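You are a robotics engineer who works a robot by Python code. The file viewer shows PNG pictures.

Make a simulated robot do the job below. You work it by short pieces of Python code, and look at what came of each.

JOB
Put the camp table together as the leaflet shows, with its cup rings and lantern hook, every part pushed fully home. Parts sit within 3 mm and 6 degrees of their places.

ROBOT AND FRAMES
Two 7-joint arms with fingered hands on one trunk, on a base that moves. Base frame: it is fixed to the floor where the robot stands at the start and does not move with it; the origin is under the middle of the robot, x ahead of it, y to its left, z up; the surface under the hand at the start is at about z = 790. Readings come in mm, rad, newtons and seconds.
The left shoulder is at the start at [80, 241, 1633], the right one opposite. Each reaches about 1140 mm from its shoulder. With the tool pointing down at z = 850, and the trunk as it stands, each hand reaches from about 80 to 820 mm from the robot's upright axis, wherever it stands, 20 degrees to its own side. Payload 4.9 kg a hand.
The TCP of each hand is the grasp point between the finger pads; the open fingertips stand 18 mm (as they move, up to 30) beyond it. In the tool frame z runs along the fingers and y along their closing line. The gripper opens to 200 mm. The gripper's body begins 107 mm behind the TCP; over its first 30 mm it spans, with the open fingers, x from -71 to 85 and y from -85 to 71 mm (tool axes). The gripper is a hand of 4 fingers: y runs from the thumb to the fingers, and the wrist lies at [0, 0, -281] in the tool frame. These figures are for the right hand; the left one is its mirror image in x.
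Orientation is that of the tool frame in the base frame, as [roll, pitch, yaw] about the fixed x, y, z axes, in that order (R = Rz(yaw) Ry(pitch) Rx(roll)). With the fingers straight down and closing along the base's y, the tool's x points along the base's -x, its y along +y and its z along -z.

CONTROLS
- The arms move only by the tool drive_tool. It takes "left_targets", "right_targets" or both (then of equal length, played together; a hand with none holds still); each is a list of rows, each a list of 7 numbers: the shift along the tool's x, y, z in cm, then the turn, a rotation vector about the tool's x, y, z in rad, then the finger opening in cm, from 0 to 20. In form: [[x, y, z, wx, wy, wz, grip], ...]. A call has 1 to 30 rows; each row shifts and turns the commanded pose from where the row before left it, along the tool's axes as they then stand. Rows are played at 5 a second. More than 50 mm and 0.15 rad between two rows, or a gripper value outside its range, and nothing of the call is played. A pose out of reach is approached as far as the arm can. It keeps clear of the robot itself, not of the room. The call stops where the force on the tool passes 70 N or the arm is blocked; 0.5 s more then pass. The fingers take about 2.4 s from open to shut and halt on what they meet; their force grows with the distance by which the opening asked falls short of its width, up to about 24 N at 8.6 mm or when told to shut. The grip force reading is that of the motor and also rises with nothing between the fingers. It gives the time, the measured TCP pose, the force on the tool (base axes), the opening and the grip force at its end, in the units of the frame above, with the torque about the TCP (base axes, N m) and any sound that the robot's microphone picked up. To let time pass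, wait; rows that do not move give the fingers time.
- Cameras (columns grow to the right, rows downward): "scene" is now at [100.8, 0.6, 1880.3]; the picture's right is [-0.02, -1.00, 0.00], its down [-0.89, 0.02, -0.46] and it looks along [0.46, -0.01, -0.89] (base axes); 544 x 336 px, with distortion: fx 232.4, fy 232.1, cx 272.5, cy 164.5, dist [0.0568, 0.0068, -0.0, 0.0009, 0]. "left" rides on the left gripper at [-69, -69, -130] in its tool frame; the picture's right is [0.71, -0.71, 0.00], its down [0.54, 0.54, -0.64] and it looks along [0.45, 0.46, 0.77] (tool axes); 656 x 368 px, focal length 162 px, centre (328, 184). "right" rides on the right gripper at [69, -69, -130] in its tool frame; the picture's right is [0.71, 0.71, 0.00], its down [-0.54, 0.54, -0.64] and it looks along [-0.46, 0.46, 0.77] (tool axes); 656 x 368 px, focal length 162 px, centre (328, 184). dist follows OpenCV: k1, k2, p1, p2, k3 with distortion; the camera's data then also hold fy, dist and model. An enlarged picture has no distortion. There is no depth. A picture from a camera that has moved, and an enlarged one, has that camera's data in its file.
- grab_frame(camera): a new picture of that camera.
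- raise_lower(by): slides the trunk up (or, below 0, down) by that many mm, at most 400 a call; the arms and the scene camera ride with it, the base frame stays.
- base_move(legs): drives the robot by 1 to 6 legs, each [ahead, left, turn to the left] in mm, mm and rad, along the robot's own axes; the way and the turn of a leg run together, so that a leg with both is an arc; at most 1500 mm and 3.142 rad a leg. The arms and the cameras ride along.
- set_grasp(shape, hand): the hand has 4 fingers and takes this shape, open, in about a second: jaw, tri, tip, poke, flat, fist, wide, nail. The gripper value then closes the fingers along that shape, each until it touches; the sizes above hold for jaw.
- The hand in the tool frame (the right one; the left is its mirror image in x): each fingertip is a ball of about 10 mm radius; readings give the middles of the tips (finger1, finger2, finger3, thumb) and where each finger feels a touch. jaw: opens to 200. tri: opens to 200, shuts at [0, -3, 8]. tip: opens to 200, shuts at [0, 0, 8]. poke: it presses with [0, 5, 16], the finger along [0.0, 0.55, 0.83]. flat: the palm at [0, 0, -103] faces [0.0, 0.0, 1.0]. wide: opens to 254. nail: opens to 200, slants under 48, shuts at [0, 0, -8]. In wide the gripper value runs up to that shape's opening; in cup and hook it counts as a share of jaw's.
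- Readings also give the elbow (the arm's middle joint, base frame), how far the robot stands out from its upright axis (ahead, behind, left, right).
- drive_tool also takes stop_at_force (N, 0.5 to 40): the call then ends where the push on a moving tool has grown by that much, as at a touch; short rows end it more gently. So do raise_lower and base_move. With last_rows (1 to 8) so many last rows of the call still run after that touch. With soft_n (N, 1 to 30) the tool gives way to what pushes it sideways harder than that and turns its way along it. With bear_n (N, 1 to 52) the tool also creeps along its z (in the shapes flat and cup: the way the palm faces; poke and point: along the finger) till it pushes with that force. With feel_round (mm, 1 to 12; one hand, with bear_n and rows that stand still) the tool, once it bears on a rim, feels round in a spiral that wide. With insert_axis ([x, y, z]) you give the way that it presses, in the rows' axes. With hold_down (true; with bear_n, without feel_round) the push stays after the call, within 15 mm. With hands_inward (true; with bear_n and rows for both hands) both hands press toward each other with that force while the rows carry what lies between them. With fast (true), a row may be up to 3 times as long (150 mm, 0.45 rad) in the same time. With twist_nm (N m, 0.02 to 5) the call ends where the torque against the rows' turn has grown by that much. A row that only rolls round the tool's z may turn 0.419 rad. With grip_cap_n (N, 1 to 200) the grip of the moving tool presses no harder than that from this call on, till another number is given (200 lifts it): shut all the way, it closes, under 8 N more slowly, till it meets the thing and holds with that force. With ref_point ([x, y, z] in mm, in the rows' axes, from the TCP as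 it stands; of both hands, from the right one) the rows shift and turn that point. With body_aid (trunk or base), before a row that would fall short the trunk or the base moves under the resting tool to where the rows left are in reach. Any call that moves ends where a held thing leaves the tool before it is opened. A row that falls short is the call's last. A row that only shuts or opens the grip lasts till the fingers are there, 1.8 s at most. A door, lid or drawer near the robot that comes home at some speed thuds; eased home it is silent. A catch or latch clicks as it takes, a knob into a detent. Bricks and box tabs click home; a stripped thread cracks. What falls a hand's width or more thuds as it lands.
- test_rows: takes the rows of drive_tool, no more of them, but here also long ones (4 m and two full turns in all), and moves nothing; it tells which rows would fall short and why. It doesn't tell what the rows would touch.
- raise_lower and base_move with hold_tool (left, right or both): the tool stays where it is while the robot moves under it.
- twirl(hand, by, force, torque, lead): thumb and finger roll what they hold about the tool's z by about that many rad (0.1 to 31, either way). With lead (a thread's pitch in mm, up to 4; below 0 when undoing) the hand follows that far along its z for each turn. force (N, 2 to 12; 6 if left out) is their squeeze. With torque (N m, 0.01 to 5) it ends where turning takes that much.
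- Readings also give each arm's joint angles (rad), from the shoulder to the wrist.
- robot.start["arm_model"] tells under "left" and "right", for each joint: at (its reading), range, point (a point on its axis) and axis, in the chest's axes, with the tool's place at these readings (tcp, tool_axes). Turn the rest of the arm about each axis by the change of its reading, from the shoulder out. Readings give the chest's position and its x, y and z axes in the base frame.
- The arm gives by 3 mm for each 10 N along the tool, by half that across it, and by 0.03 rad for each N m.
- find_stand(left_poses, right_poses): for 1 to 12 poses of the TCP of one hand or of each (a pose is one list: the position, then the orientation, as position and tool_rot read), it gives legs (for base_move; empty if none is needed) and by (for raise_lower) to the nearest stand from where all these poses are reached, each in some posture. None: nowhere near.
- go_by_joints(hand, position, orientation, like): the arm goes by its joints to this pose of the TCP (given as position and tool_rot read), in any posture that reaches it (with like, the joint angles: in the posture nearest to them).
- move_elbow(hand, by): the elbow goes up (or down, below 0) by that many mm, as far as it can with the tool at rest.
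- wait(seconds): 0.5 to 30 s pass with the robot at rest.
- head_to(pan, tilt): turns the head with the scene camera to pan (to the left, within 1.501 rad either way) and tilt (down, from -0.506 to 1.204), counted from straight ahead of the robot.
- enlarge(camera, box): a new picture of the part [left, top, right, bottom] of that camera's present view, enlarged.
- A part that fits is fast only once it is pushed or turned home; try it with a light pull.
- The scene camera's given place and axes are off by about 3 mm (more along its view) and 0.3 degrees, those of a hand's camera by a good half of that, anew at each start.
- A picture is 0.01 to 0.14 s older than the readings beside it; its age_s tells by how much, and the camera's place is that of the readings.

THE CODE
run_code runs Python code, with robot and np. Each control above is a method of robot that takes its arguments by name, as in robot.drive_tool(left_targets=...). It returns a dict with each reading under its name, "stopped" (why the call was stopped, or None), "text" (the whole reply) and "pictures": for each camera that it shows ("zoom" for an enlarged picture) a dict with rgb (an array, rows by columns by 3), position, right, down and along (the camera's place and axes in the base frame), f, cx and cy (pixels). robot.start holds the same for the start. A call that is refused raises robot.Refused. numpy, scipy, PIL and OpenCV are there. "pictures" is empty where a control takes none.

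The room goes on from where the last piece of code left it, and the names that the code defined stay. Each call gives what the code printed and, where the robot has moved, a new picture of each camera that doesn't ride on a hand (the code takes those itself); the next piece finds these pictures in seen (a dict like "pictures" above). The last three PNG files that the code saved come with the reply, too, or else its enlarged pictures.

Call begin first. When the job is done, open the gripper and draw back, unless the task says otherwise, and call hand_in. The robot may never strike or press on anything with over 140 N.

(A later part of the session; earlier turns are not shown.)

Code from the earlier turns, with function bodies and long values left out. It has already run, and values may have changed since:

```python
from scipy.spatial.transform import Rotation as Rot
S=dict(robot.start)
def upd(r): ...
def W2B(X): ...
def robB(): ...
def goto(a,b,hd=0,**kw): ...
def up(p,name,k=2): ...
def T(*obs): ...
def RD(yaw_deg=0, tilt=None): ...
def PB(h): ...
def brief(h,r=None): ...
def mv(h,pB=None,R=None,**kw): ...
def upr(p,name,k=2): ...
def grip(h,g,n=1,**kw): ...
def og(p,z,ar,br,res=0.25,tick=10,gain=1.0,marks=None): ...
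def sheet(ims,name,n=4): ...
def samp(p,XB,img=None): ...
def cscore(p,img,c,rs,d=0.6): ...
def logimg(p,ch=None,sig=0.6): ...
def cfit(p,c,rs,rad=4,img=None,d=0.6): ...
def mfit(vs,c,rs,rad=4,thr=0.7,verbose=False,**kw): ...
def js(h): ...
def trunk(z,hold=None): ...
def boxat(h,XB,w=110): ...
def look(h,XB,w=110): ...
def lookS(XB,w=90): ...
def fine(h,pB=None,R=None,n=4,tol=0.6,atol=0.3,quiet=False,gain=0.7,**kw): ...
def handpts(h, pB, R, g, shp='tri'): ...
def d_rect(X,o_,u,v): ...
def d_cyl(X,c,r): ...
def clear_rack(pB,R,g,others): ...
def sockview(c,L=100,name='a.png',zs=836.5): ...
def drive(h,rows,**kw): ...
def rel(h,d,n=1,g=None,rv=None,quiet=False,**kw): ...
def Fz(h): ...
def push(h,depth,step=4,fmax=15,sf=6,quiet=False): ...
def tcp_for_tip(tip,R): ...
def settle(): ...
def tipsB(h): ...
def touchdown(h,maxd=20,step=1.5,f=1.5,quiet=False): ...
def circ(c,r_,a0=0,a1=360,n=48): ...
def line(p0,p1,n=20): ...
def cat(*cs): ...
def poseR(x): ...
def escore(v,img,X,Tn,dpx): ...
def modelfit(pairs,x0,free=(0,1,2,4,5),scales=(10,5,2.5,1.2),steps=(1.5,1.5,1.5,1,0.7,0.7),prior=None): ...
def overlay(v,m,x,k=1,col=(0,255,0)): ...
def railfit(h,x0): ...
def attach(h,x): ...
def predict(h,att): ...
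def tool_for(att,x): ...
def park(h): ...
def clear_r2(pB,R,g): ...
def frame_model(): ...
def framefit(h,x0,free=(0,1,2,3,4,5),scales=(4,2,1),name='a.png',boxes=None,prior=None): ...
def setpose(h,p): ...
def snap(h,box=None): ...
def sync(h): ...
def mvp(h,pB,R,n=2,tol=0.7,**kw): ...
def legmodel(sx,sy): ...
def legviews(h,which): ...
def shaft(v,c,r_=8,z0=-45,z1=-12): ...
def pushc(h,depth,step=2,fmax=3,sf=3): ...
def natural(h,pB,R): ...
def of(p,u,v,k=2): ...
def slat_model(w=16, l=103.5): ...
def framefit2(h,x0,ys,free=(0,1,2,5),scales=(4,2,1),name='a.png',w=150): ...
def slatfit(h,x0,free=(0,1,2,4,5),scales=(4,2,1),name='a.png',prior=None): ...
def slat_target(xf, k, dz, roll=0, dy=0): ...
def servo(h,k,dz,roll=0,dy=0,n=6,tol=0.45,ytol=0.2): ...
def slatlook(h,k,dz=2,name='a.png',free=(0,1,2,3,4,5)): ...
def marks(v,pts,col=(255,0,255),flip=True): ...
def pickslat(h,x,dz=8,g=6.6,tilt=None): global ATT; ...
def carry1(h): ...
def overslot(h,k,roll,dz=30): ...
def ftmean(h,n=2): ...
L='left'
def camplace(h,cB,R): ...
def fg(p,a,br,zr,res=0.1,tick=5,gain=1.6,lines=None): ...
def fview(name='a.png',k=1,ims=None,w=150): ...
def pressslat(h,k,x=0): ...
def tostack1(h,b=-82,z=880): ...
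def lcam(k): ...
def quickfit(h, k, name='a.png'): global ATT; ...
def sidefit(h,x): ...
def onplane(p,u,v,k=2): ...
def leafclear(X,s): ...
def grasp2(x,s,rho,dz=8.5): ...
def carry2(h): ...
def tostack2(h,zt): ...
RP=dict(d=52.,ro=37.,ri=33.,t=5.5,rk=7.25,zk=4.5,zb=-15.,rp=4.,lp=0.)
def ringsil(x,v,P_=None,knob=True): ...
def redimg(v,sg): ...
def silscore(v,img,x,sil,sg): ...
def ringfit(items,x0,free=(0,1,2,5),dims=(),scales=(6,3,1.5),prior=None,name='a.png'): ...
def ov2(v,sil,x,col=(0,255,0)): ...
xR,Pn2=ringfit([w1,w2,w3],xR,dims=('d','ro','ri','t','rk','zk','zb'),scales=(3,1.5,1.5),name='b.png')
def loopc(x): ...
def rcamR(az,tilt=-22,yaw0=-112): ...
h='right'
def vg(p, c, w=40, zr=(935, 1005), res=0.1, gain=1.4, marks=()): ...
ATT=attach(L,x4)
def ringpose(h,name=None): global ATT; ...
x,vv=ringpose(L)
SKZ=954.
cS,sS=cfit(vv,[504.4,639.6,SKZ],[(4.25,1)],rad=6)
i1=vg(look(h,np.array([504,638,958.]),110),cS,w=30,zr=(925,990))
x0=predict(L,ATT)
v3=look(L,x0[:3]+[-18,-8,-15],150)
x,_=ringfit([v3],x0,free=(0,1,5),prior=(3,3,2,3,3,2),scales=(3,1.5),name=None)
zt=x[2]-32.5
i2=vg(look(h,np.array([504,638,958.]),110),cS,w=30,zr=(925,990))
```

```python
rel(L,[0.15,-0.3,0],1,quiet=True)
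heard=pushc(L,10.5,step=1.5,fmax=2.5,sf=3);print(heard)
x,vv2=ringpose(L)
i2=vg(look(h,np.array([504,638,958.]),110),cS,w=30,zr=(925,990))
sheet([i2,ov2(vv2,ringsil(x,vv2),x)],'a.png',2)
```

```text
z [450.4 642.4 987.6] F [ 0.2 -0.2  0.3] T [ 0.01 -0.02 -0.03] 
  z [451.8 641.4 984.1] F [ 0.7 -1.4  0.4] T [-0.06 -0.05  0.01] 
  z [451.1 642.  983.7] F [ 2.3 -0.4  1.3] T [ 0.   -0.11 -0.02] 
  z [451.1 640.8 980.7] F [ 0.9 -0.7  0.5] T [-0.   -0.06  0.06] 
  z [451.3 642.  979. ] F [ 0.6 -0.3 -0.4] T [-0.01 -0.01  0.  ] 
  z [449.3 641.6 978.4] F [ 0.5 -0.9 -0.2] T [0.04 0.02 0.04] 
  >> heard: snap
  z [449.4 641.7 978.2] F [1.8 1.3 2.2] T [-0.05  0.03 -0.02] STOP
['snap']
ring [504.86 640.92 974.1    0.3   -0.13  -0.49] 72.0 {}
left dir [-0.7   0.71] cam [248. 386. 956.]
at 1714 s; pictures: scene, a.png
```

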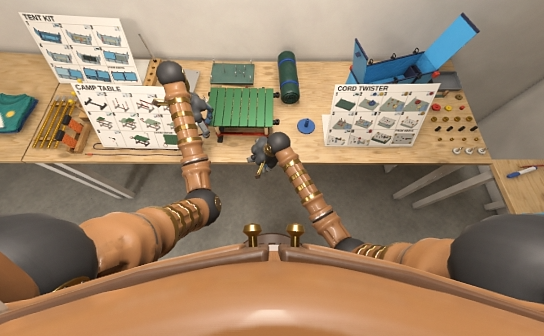

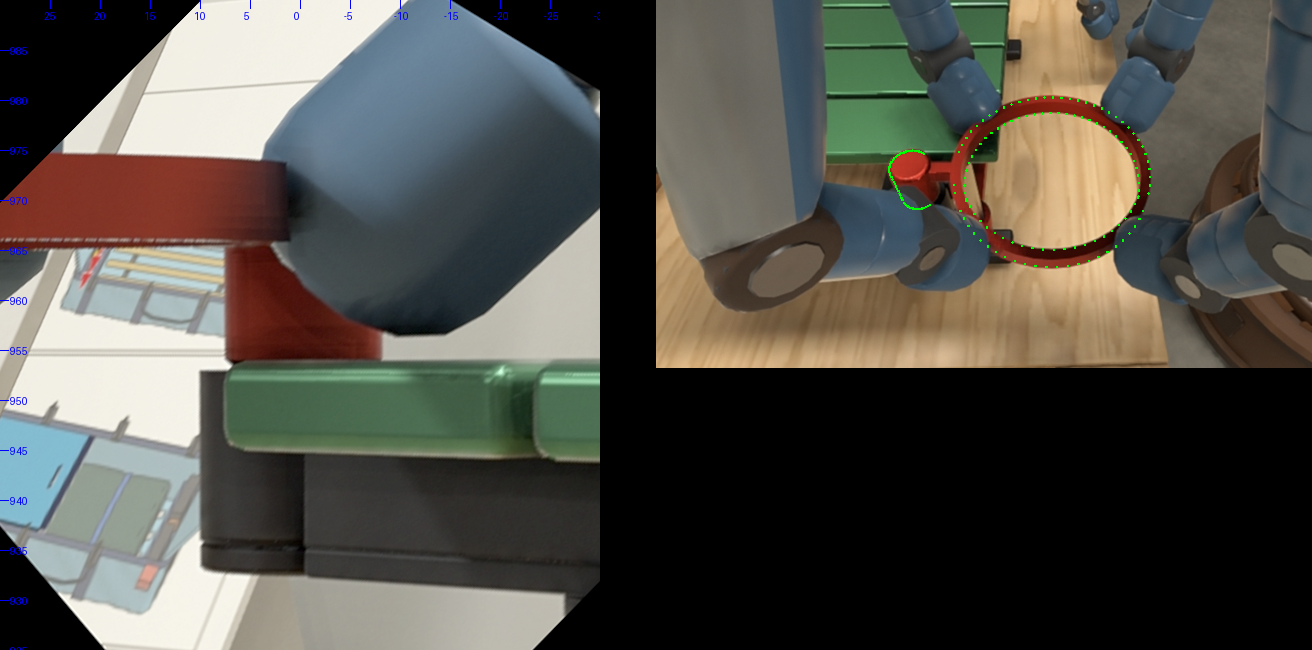

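```python
grip(L,8.2,4);brief(L);rel(L,[0,0,30],3,stop_at_force=3);sync(L)
vv2=look(L,x[:3]+[-25,0,-8],200);xa,_=ringfit([vv2],x,free=(0,1,5),prior=(3,3,2,3,3,2),scales=(3,1.5))
def rpark():
    mv(h,[380,200,890],RD(-70),quiet=True);mv(h,[350,-20,910],RD(-80),quiet=True);ra,rb,_=robB()
    mv(h,[ra+400,rb-600,920],RD(-80),quiet=True);mv(h,[ra+170,rb-720,920],RD(-90));js(h)
rpark()
mv(L,[480,600,1030],RD(-227),quiet=True);mv(L,[530,520,1030],RD(-227),quiet=True);js(L)
goto(30,280)
mv(L,[775,472,1030],RD(-229.5),quiet=True);mvp(L,[770,472,900],RD(-229.5),n=1,stop_at_force=3);js(L)
w5=look(L,xR[:3]+[-35,0,0],190);x1,_=ringfit([w5],xR,free=(0,1,5),prior=(5,5,3,3,3,2),scales=(8,4,2,1.5),name='b.png');upr(snap(L),'c.png',2)
```

```text
left B [449.3 642.5 977.8] yaw,tb,ta [133.13   0.2    0.44] F [-0.6  0.1 -0.3] T [-0.01 -0.    0.02] w 81.9 gf 0.1 stop None
left B [ 449.2  642.4 1009.2] yaw,tb,ta [133.13   0.29   0.44] F [ 0.5  0.1 -0.1] T [-0.02 -0.02 -0.02] w 82.0 gf 0.1 stop None
ring [505.73 639.18 974.1    0.3   -0.13   0.43] 61.0 {}
right B [ -16.  -389.1  918.8] yaw,tb,ta [-90.05  -0.26  -0.  ] F [0.8 0.2 0.4] T [-0.02 -0.01  0.03] w 29.3 gf 0.1 stop None
right [0.443, 0.147, 1.049, 1.785, -0.124, -1.855, -1.524] elbow [ -45.   19. 1122.]
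left [-0.531, 0.548, 0.663, 1.518, -0.351, -1.944, -2.583] elbow [ 133.  462. 1196.]
base [ 31.949 279.716   0.001] None
left B [766.9 470.8 900.3] yaw,tb,ta [130.52   0.01   0.11] F [-0.1 -0.4  0. ] T [0.02 0.01 0.  ] w 82.0 gf 0.1 stop None
left [-0.463, 0.531, 0.642, 1.201, -0.307, -1.635, -2.567] elbow [ 351.  429. 1195.]
ring [794.37 468.03 831.96   0.     0.    -4.24] 84.1 {}
at 1739 s; pictures: scene, a.png, b.png, c.png
```

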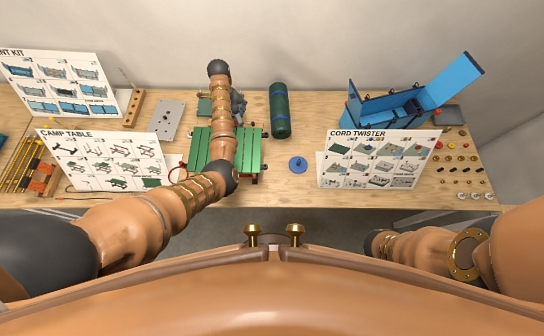

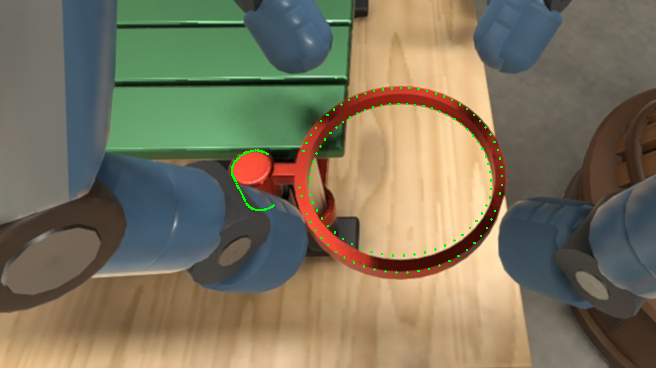

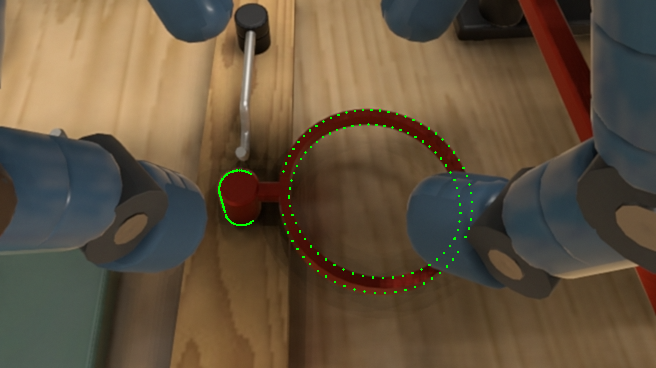

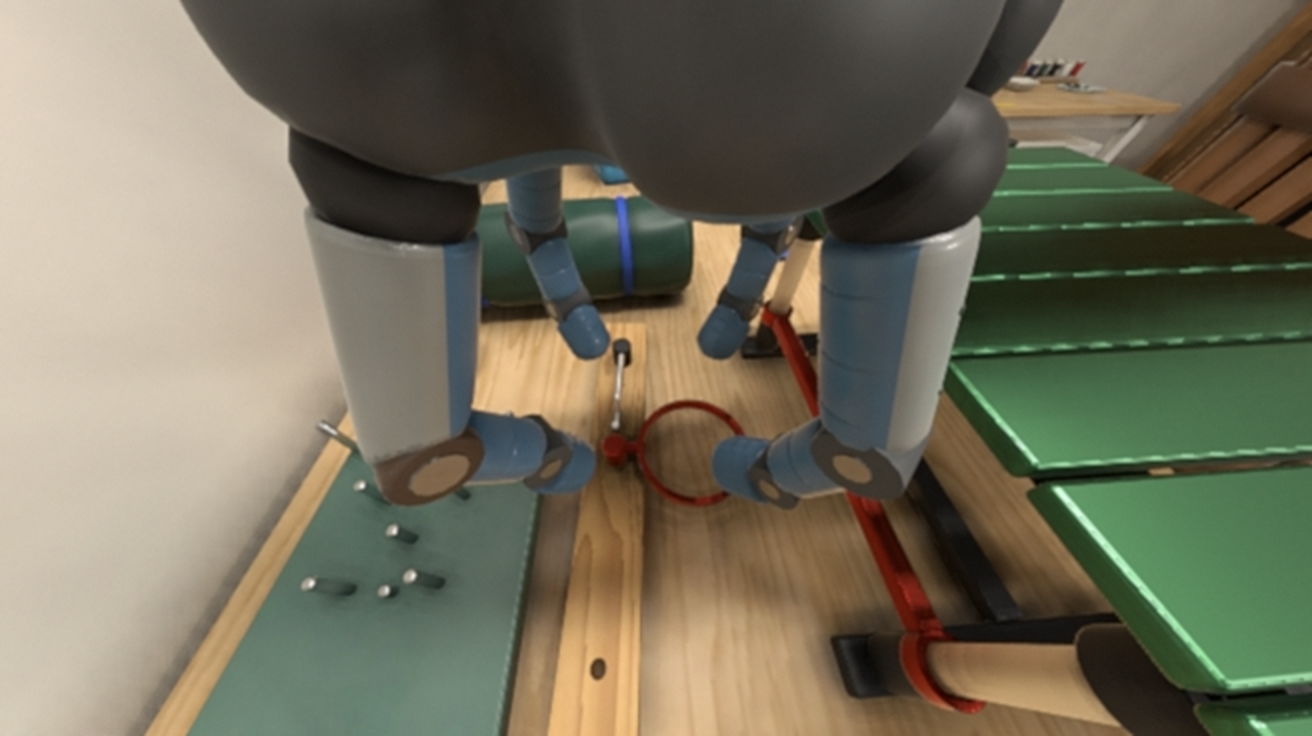

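```python
grip(L,7.9,2)
c=loopc(x1);R=RD(-226)
r=mv(L,[c[0]+16,c[1],868],R,step=15,stop_at_force=2.5,quiet=True)
if not r['stopped']: mvp(L,[c[0]+3,c[1],855],R,stop_at_force=2,step=6)
v=look(L,xR[:3]+[-35,0,0],200);x1,_=ringfit([v],x1,free=(0,1,5),prior=(3,3,3,3,3,2),scales=(4,2,1.5),name=None)
c=loopc(x1);print(c)
if not S['stopped']: mvp(L,[c[0]+0.8,c[1],837.7],R,n=3,step=6,stop_at_force=2)
v=look(L,xR[:3]+[-35,0,0],220);x2,_=ringfit([v],x1,free=(0,1,2,5),prior=(3,3,1.5,3,3,2),scales=(3,1.5));print(loopc(x2)-PB(L));upr(snap(L),'b.png',2)
```

```text
left B [743.9 472.6 854.5] yaw,tb,ta [133.87  -0.35   0.01] F [-0.3  0.9  0.7] T [-0.01  0.01  0.01] w 79.3 gf 0.1 stop None
ring [793.71 467.84 831.96   0.     0.    -4.55] 85.4 {}
[740.97418267 472.03857572 831.96076877]
left B [742.5 472.7 843.4] yaw,tb,ta [133.77  -0.02   0.09] F [ 0.9 -0.3  0.2] T [0.03 0.12 0.02] w 79.3 gf 0.1 stop stopped in row 3 (left hand): the force on the tool changed by as much as was asked; the commanded pose now lies on the row's line, as far along as the tool got
ring [794.35 468.1  831.19   0.     0.    -4.43] 90.0 {}
[ -0.93610693  -0.54904898 -12.22748427]
at 1748 s; pictures: scene, a.png, b.png
```

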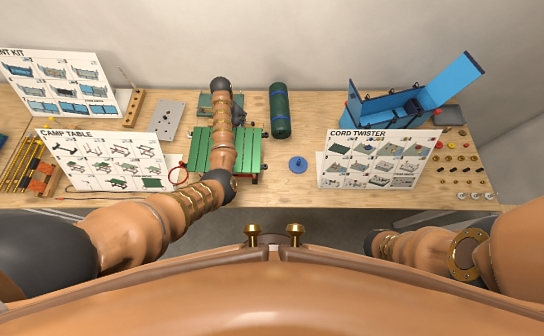

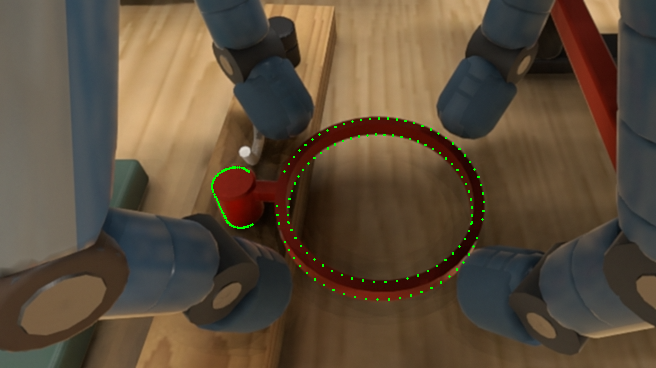

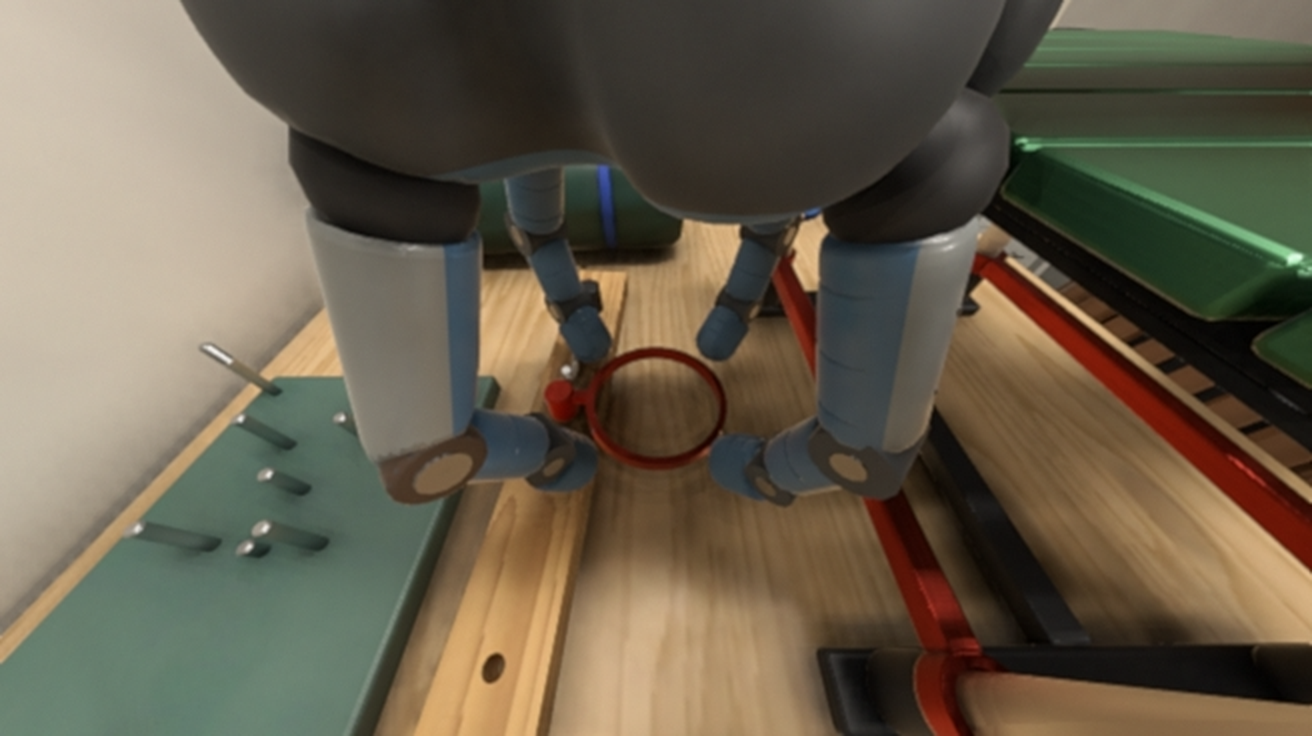

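```python
rel(L,[1.5,0,2],1);R=RD(-226,(0,3.2))
mv(L,[c[0]+2.5,c[1],846],R,astep=0.02,stop_at_force=2)
mvp(L,[c[0]+2,c[1],837.2],R,n=2,step=3,stop_at_force=2)
print(ftmean(L))
v=look(L,xR[:3]+[-35,0,0],220);x2,_=ringfit([v],x1,free=(0,1,2,5),prior=(3,3,1.5,3,3,2),scales=(3,1.5));print(loopc(x2)-PB(L));upr(snap(L),'b.png',2)
```

```text
left B [744.  473.1 844.8] yaw,tb,ta [133.82  -0.15   0.14] F [-0.3 -0.9 -0.3] T [-0.02 -0.02  0.01] w 79.3 gf 0.1 stop None
left B [741.9 471.9 846.4] yaw,tb,ta [134.22   3.27  -0.22] F [ 0.   0.  -0.5] T [-0.01  0.01  0.01] w 79.3 gf 0.0 stop None
left B [742.5 471.8 837.4] yaw,tb,ta [133.8    3.19  -0.05] F [ 0.8 -0.7  0. ] T [ 0.03  0.01 -0.01] w 79.3 gf 0.0 stop None
(array([ 0.29675141, -0.12016072, -0.15      ]), array([ 0.00336146,  0.00622098, -0.015     ]))
ring [794.54 467.46 831.65   0.     0.    -4.46] 87.1 {}
[-0.82630591 -0.39713361 -5.91083605]
at 1752 s; pictures: scene, a.png, b.png
```

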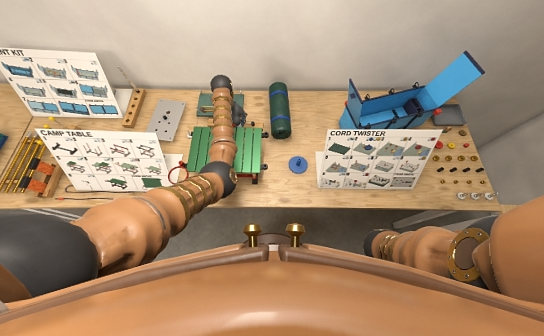

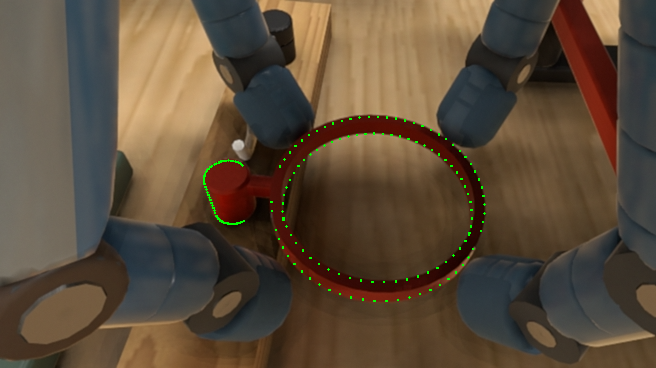

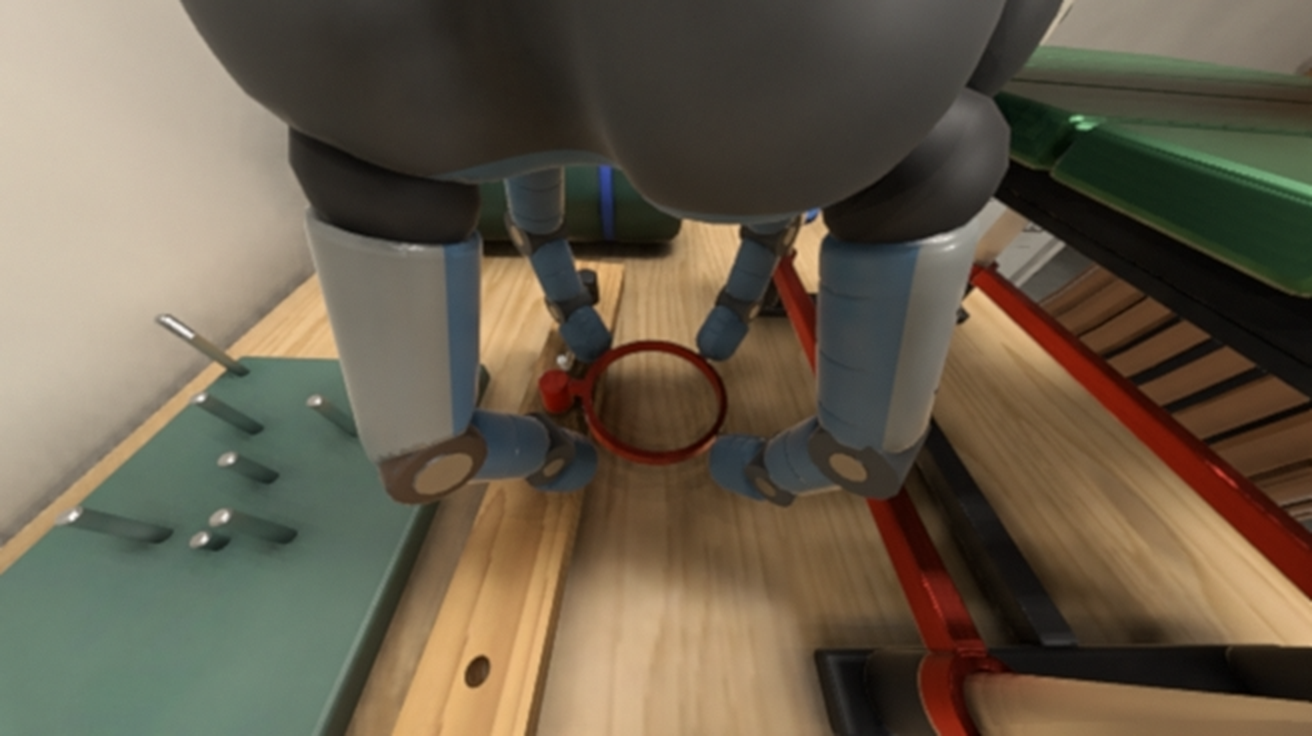

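```python
grip(L,0,3,grip_cap_n=9);brief(L);print(tipsB(L).round(1));sync(L)
v=look(L,xR[:3]+[-35,0,0],220);x3,_=ringfit([v],x2,free=(0,1,2,5),prior=(3,3,1.5,3,3,2),scales=(3,1.5),name=None);ATT=attach(L,x3)
for i in range(4):
    r=rel(L,[0,0,5.5],2,stop_at_force=2.5)
    if r['stopped']: break
sync(L);x0=predict(L,ATT);v=look(L,x0[:3]+[-35,0,-5],220);x4,_=ringfit([v],x0,free=(0,1,2,3,4,5),prior=(3,3,2,3,3,2),scales=(4,2,1.5));print((x4-x0).round(2))
```

```text
left B [742.5 471.1 836.7] yaw,tb,ta [133.81   3.27  -0.12] F [-0.6  0.7  0.2] T [-0.05 -0.    0.  ] w 70.1 gf 8.9 stop None
[[712.2 502.  829.7]
 [710.2 439.7 830.1]
 [772.4 439.3 826.4]
 [773.2 500.9 826.5]]
ring [794.91 467.09 831.35   0.     0.    -4.91] 72.9 {}
left B [741.8 473.1 842.1] yaw,tb,ta [133.63   3.18   0.05] F [ 0.3  0.1 -1.1] T [-0.01  0.02  0.  ] w 70.0 gf 8.2 stop None
left B [742.3 473.6 847.8] yaw,tb,ta [133.81   3.19  -0.04] F [ 0.2 -0.2 -0.6] T [-0.02 -0.01  0.03] w 70.0 gf 8.6 stop None
left B [742.  471.4 855.3] yaw,tb,ta [133.75   3.18   0.05] F [ 0.  -0.1 -0.3] T [0.01 0.02 0.02] w 70.1 gf 9.2 stop None
left B [741.7 473.7 859.7] yaw,tb,ta [133.87   3.27  -0.12] F [ 0.  -0.5 -0.2] T [-0.01  0.02  0.03] w 70.1 gf 9.3 stop None
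ring [794.71 468.35 854.12  -0.82  -1.82  -4.62] 77.7 {}
[-0.21  0.49  0.93 -0.78 -1.83  0.31]
at 1758 s; pictures: scene, a.png
```

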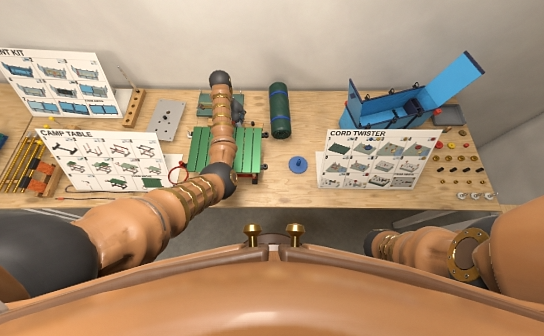

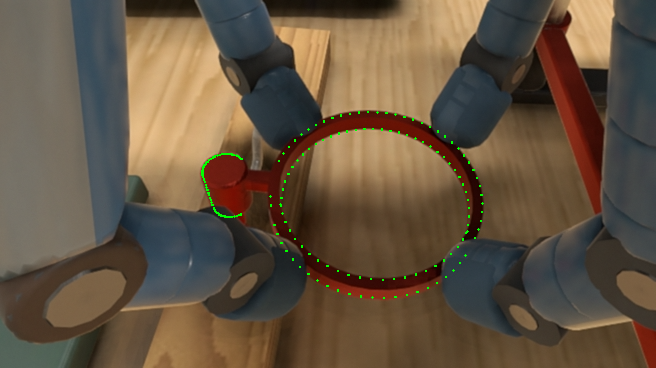

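```python
ATT=attach(L,np.r_[x4[:2],x0[2]+0.4,x0[3],x0[4]-0.6,x4[5]])
mv(L,[768,473,888],None,quiet=True,stop_at_force=3);mv(L,[775,473,1030],None,quiet=True);mv(L,[720,440,1030],RD(-226,(0,3.2)));js(L)
goto(-180,170)
xt=np.r_[499+37,308-4,1002,0,0,-0.8];pt,Rt=tool_for(ATT,xt);mv(L,pt,Rt);upd(robot.move_elbow(hand=L,by=-100));js(L)
ra,rb,_=robB();mv(h,[ra+400,rb-560,920],RD(-85),quiet=True);mv(h,[370,-150,900],RD(-90),quiet=True);js(h)
R=rcamR(14);pt=camplace(h,[285,255,957],R);mv(h,[380,60,880],RD(-95),quiet=True);mv(h,pt,R);js(h);sync(h)
x,vv=ringpose(L)
cS,sS=cfit(vv,[499,308,SKZ],[(4.25,1)],rad=6);print(cS,sS)
v=look(h,np.array([505,306,966.]),150);i1=vg(v,cS,w=35,zr=(930,1000))
sheet([i1,og(vv,SKZ,(460,540),(280,350),res=0.125,gain=1.5,marks=[(cS[0],cS[1],4.25,10.25)])],'a.png',2);upr(snap(L),'b.png',2)
```

```text
left B [ 716.4  442.2 1030.9] yaw,tb,ta [133.81   3.22   0.08] F [ 0.3  0.7 -0.5] T [ 0.    0.03 -0.05] w 69.9 gf 9.0 stop None
left [-0.59, 0.525, 0.663, 1.552, -0.347, -2.012, -2.519] elbow [ 335.  404. 1192.]
base [  6.827 267.732   0.003] stopped in leg 1: the held thing left the tool; the commanded pose is now the measured one
left B [ 483.5  308.4 1007.1] yaw,tb,ta [137.09   3.62  -0.28] F [-1.1 -0.4  0.2] T [-0.03  0.04  0.01] w 0.2 gf 9.4 stop None
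left [-1.686, 0.515, 1.585, 2.002, -0.559, -2.0, -2.431] elbow [ 102.  286. 1173.]
right [-0.024, -0.311, 0.447, 2.091, 0.134, -1.799, -0.368] elbow [ -15.    8. 1125.]
right B [387.5 190.9 850.8] yaw,tb,ta [-97.43 -21.49   5.46] F [-0.7  0.2 -0.5] T [-0.   -0.02 -0.01] w 29.3 gf 0.1 stop None
right [-0.188, -0.51, -0.239, 2.068, -0.183, -1.187, 0.557] elbow [ -94.    4. 1152.]
ring [ 535.24  306.74 1001.64    0.1     0.03   -0.83] -0.0 {}
[499.85947266 308.53613281 954.        ] 0.768443763256073
left dir [-0.24  0.97] cam [284. 256. 956.]
at 1774 s; pictures: scene, a.png, b.png
```

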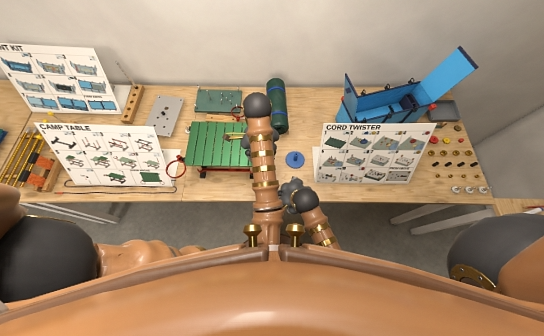

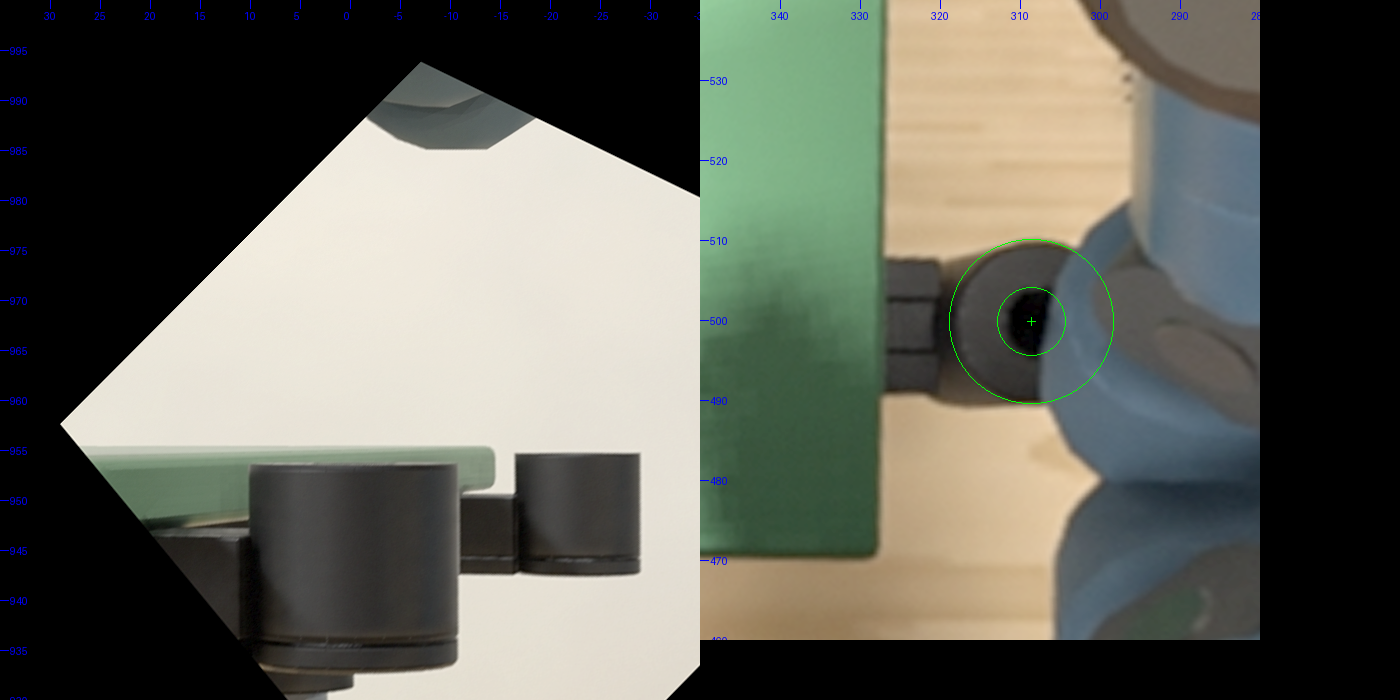

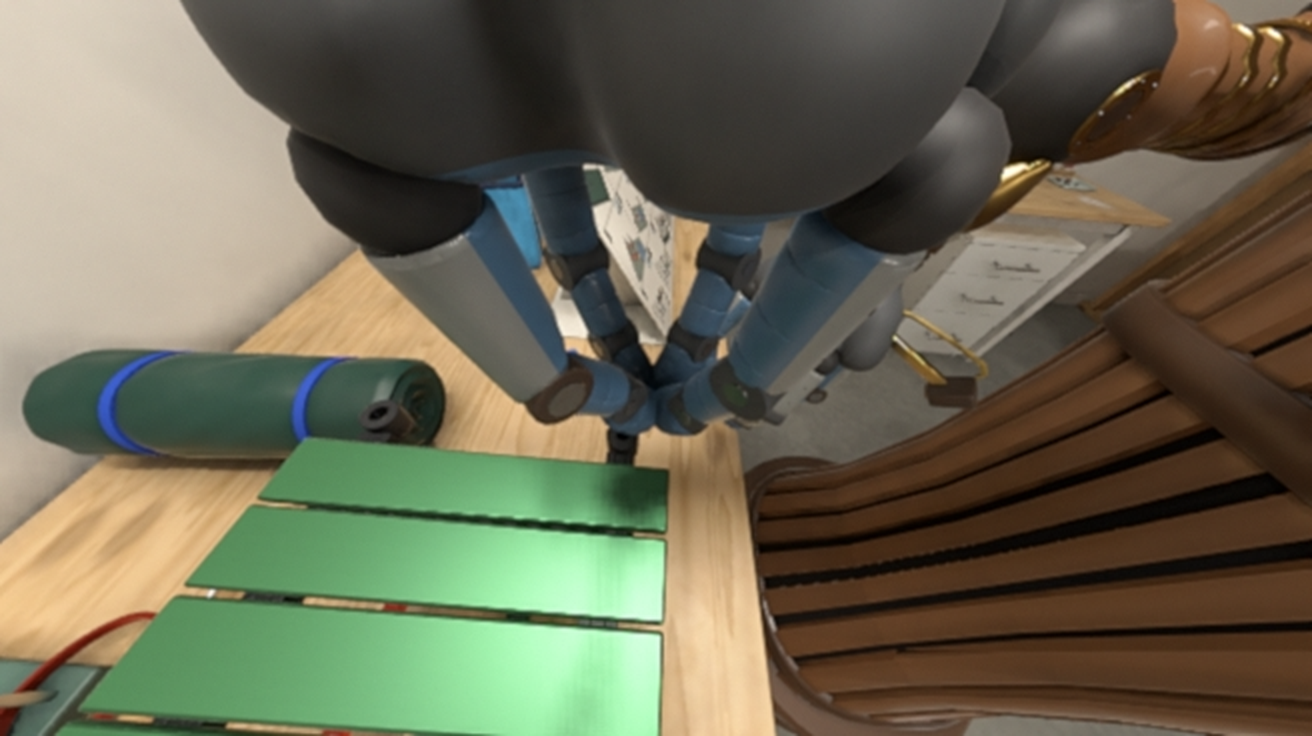

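```python
mv(h,[370,60,890],RD(-95),quiet=True);ra,rb,_=robB();mv(h,[ra+380,rb-560,920],RD(-85),quiet=True);mv(h,[ra+170,rb-720,920],RD(-90));js(h)
up(lookS(np.array([800,470,820.]),110),'a.png',2)
mv(L,[600,400,1030],RD(-226),quiet=True);grip(L,10,3,grip_cap_n=200);mv(L,[790,520,1000],RD(-226));js(L);sync(L)
d1=snap(L);upr(d1,'b.png',2)
```

```text
right B [ 179.2 -454.7  918.2] yaw,tb,ta [-89.87  -0.15  -0.11] F [-0.3  0.3  1.2] T [-0.01  0.03 -0.04] w 29.3 gf 0.0 stop None
right [0.419, 0.162, 1.079, 1.78, -0.147, -1.852, -1.536] elbow [ 153.  -44. 1124.]
left B [789.  518.7 999.1] yaw,tb,ta [133.88  -0.07   0.14] F [ 0.4  1.2 -0.7] T [ 0.02 -0.02 -0.02] w 99.5 gf 0.0 stop None
left [-0.546, 0.841, 1.114, 1.218, -0.733, -1.646, -2.838] elbow [ 402.  361. 1276.]
at 1785 s; pictures: scene, a.png, b.png
```

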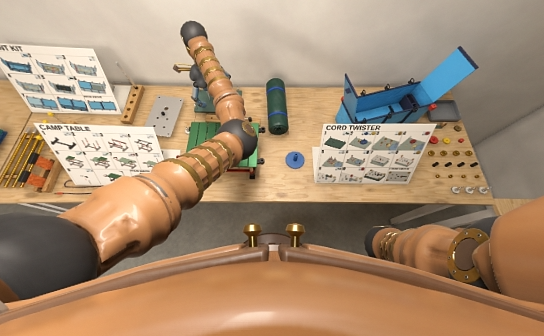

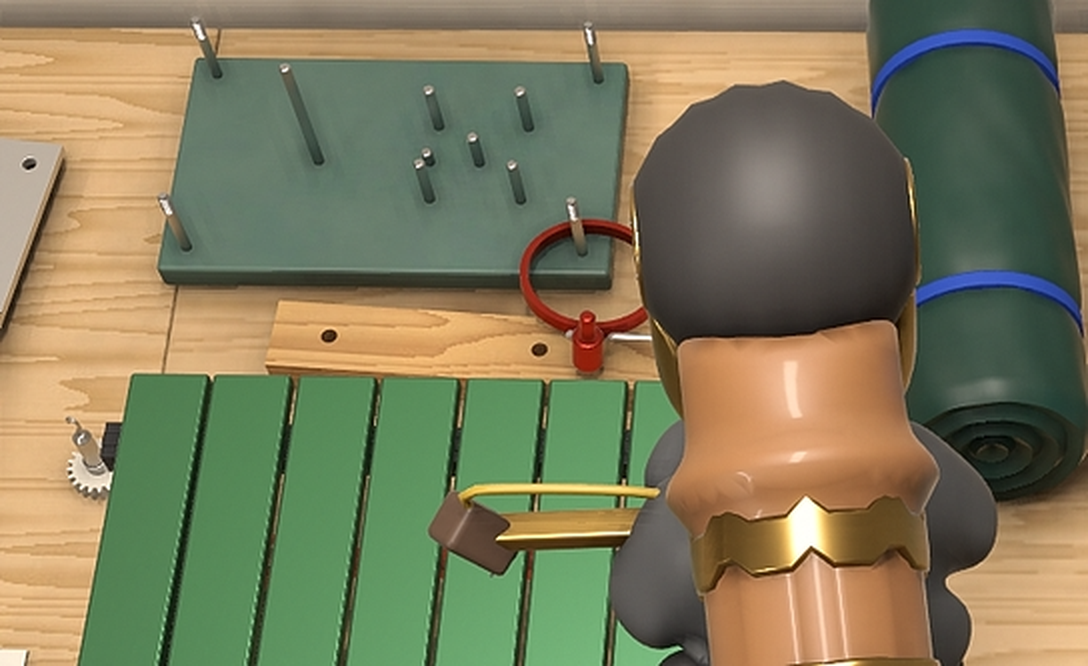

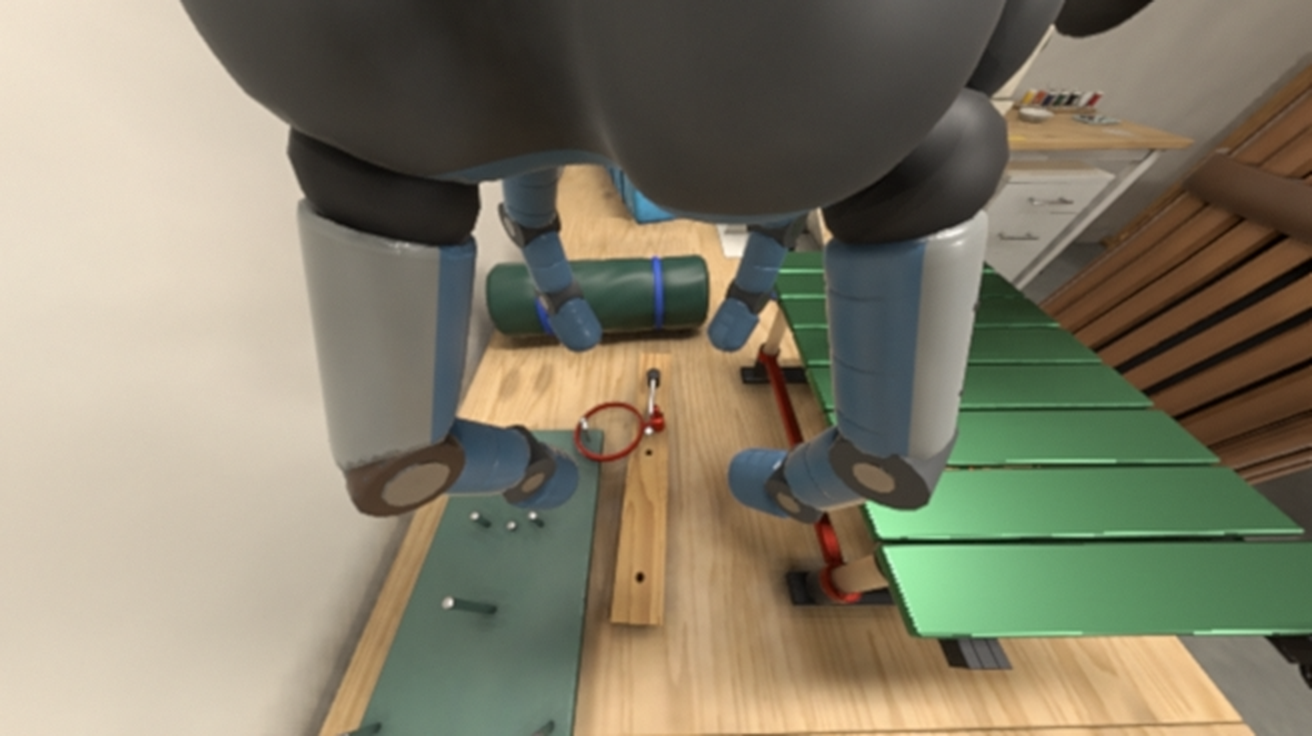

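```python
upd(robot.move_elbow(hand=L,by=-120));js(L)
mv(L,[815,490,930],RD(-226),stop_at_force=3);sync(L)
e1=look(L,np.array([815,440,830.]),130);upr(e1,'a.png',2)
mv(L,[830,445,950],RD(-135),stop_at_force=3);sync(L);js(L)
e2=look(L,np.array([815,440,830.]),150);upr(e2,'b.png',2)
mv(L,[815,420,930],RD(-45),stop_at_force=3);sync(L);js(L)
e3=look(L,np.array([815,440,830.]),150);upr(e3,'c.png',2)
```

```text
left [-0.202, 0.63, 0.377, 1.22, -0.22, -1.805, -2.538] elbow [ 376.  465. 1222.]
left B [812.  491.5 930.4] yaw,tb,ta [134.22   0.11  -0.18] F [-0.1 -0.8  0.8] T [ 0.02 -0.01 -0.01] w 99.5 gf 0.2 stop None
left B [831.2 444.4 949.1] yaw,tb,ta [-134.97   -0.31    0.18] F [ 0.3 -0.6 -0.7] T [0.   0.   0.03] w 99.5 gf 0.1 stop None
left [-0.347, 0.784, 0.613, 0.885, -0.419, -1.56, -0.901] elbow [ 416.  418. 1272.]
left B [813.1 420.2 931.8] yaw,tb,ta [-45.18   0.27   0.06] F [ 0.6  0.2 -0.8] T [0.01 0.07 0.  ] w 99.5 gf 0.1 stop None
left [-0.492, 0.81, 0.887, 0.911, -0.597, -1.513, 0.613] elbow [ 406.  376. 1274.]
at 1800 s; pictures: scene, a.png, b.png, c.png
```

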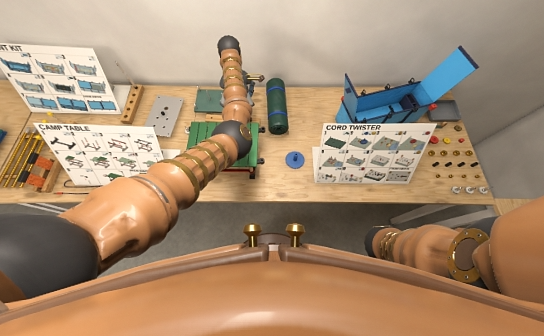

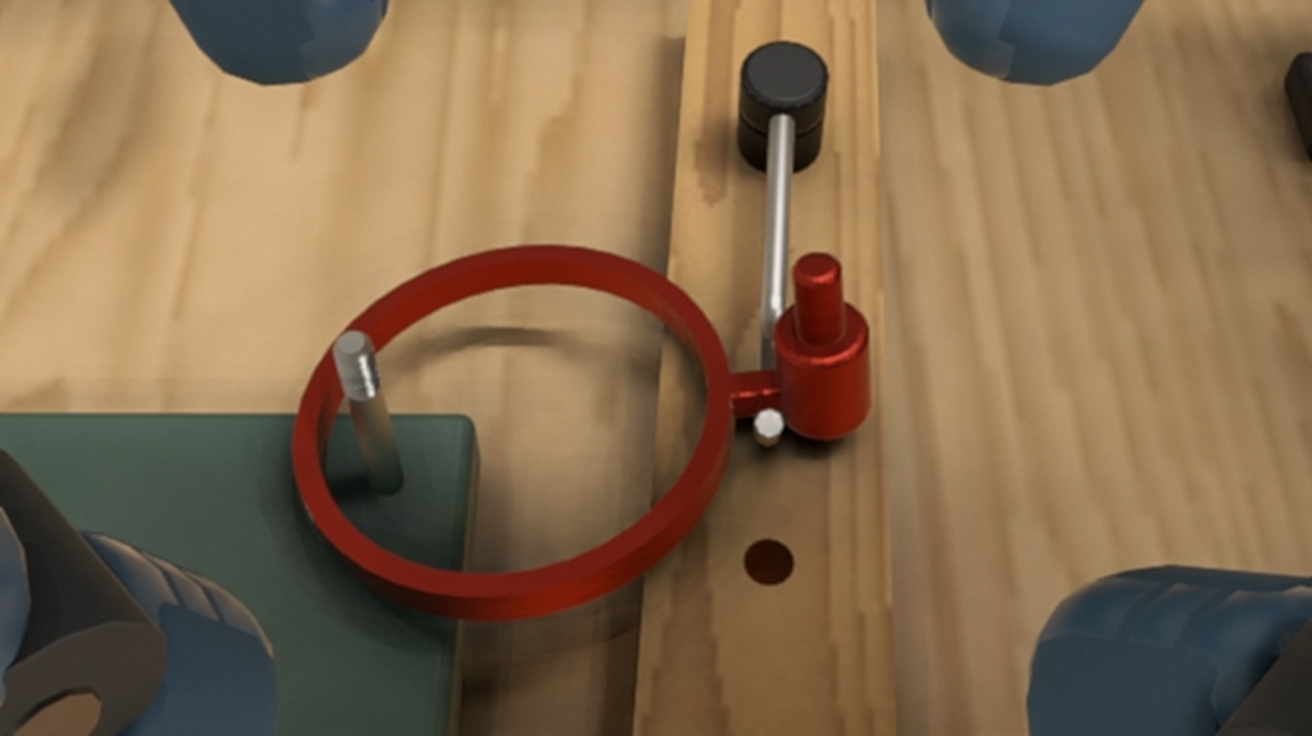

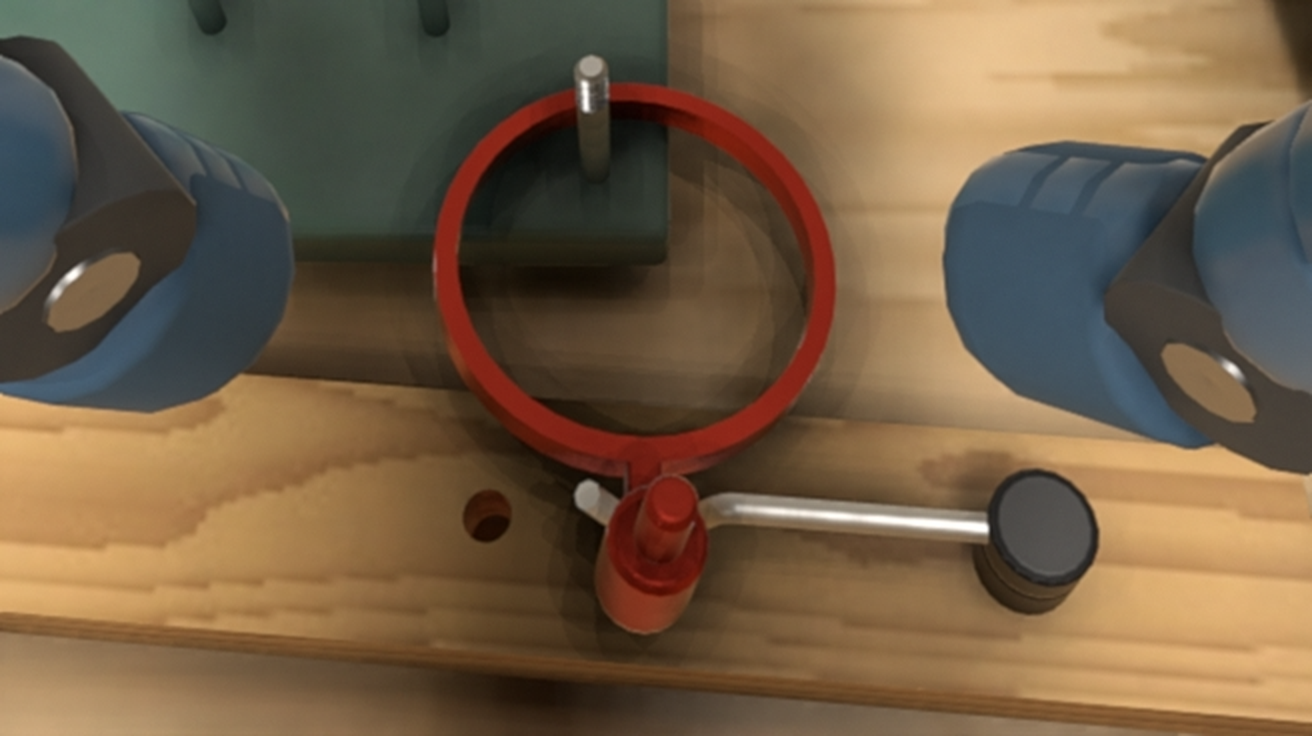

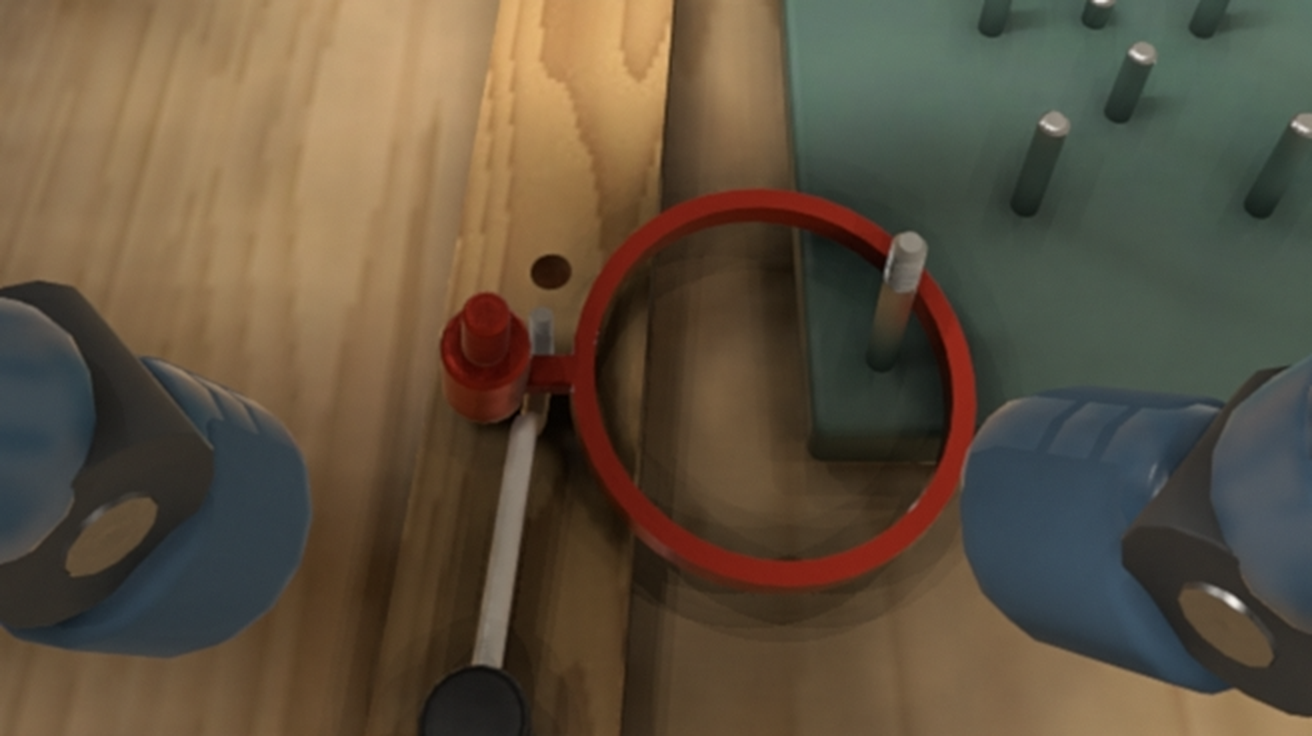

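```python
RP.update(rk=7.5,rp=3.85,zp=-32.5)
def ringsil(x,v,P_=None,knob=True):
    P_=P_ or RP;R=poseR(x);cam=R.T@(W2B(v['position'])-x[:3]);out=[]
    def rim(c,r_,zt,zb,sg,n,a0=0,a1=360):
        if cam[2]<(zt+zb)/2: zt,zb=zb,zt
        X,Tn=circ([c,0,0],r_,a0,a1,n);N=sg*(X-[c,0,0])/r_
        face=((cam-X)*N).sum(1)>0;X[:,2]=np.where(face,zb,zt);return X,Tn,N
    out.append(rim(-P_['d'],P_['ro'],0,-P_['t'],1,60,12,348));out.append(rim(-P_['d'],P_['ri'],0,-P_['t'],-1,60))
    if knob:
        out.append(rim(0,P_['rk'],P_['zk']-0.4,P_['zb']+0.4,1,40,-130,130))
        u=cam[:2]/np.linalg.norm(cam[:2]);n=np.array([-u[1],u[0],0])
        for sg in (1,-1):
            for r_,z0,z1 in((P_['rk'],P_['zb']+1,P_['zk']-1),(P_['rp'],P_['zp']+1,P_['zb']-5)):
                zz=np.linspace(z0,z1,10);out.append((sg*n*r_+np.outer(zz,[0,0,1]),np.tile([0,0,1.],(10,1)),np.tile(sg*n,(10,1))))
        out.append(rim(0,P_['rp']-0.3,P_['zp'],P_['zp'],1,16))
    return [np.vstack([o_[i] for o_ in out]) for i in range(3)]
pt,res=T(of(e1,817,267),of(e2,674,499),of(e3,486,313));print('peg tip',pt,res)
print('pin',T(of(e1,352,344),of(e2,592,66),of(e3,909,245)),'hook tip',T(of(e1,768,421),of(e2,587,493),of(e3,541,316)),'cap',T(of(e1,784,75),of(e2,1042,525),of(e3,473,715)),'hole',T(of(e1,768,562),of(e2,487,515),of(e3,551,271)))
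Rg=Rot.from_euler('y',12,degrees=True)*Rot.from_euler('x',6,degrees=True)*Rot.from_euler('z',3,degrees=True)*Rot.from_euler('y',180,degrees=True)
best=None
for sy in(1,-1):
    Rg=Rot.from_euler('y',10*sy,degrees=True)*Rot.from_euler('x',5,degrees=True)*Rot.from_euler('z',3,degrees=True)*Rot.from_euler('y',180,degrees=True)
    x0=np.r_[pt+Rg.apply([0,0,32.5]),Rg.as_euler('xyz',degrees=True)]
    xu,_=ringfit([e1,e2,e3],x0,free=(0,1,2,3,4,5),scales=(14,8,4,2,1.5),name='a.png' if sy==1 else 'b.png')
    print(poseR(xu).round(3),xu[:3]+poseR(xu)@[0,0,-32.5])
    if sy==1: xu1=xu
```

```text
peg tip [788.8 437.4 854.5] [0.55, 0.1, 0.55]
pin (array([859.6, 450.5, 853.6]), [0.54, 0.22, 0.65]) hook tip (array([795.7, 450.4, 830.1]), [0.7, 0.21, 0.64]) cap (array([789.4, 380.6, 837.5]), [0.84, 0.33, 0.65]) hole (array([795.9, 468. , 815.9]), [0.69, 0.16, 0.57])
ring [ 785.15  441.54  823.38  172.68   -6.74 -178.01] 254.0 {}
[[-0.992 -0.02  -0.121]
 [-0.035  0.992  0.123]
 [ 0.117  0.127 -0.985]] [789.0778467  437.52818121 855.39635918]
ring [ 785.16  441.53  823.4   172.7    -6.77 -178.  ] 254.0 {}
[[-0.992 -0.02  -0.121]
 [-0.035  0.992  0.123]
 [ 0.118  0.126 -0.985]] [789.09600911 437.53604457 855.41213718]
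at 1800 s; pictures: a.png, b.png
```

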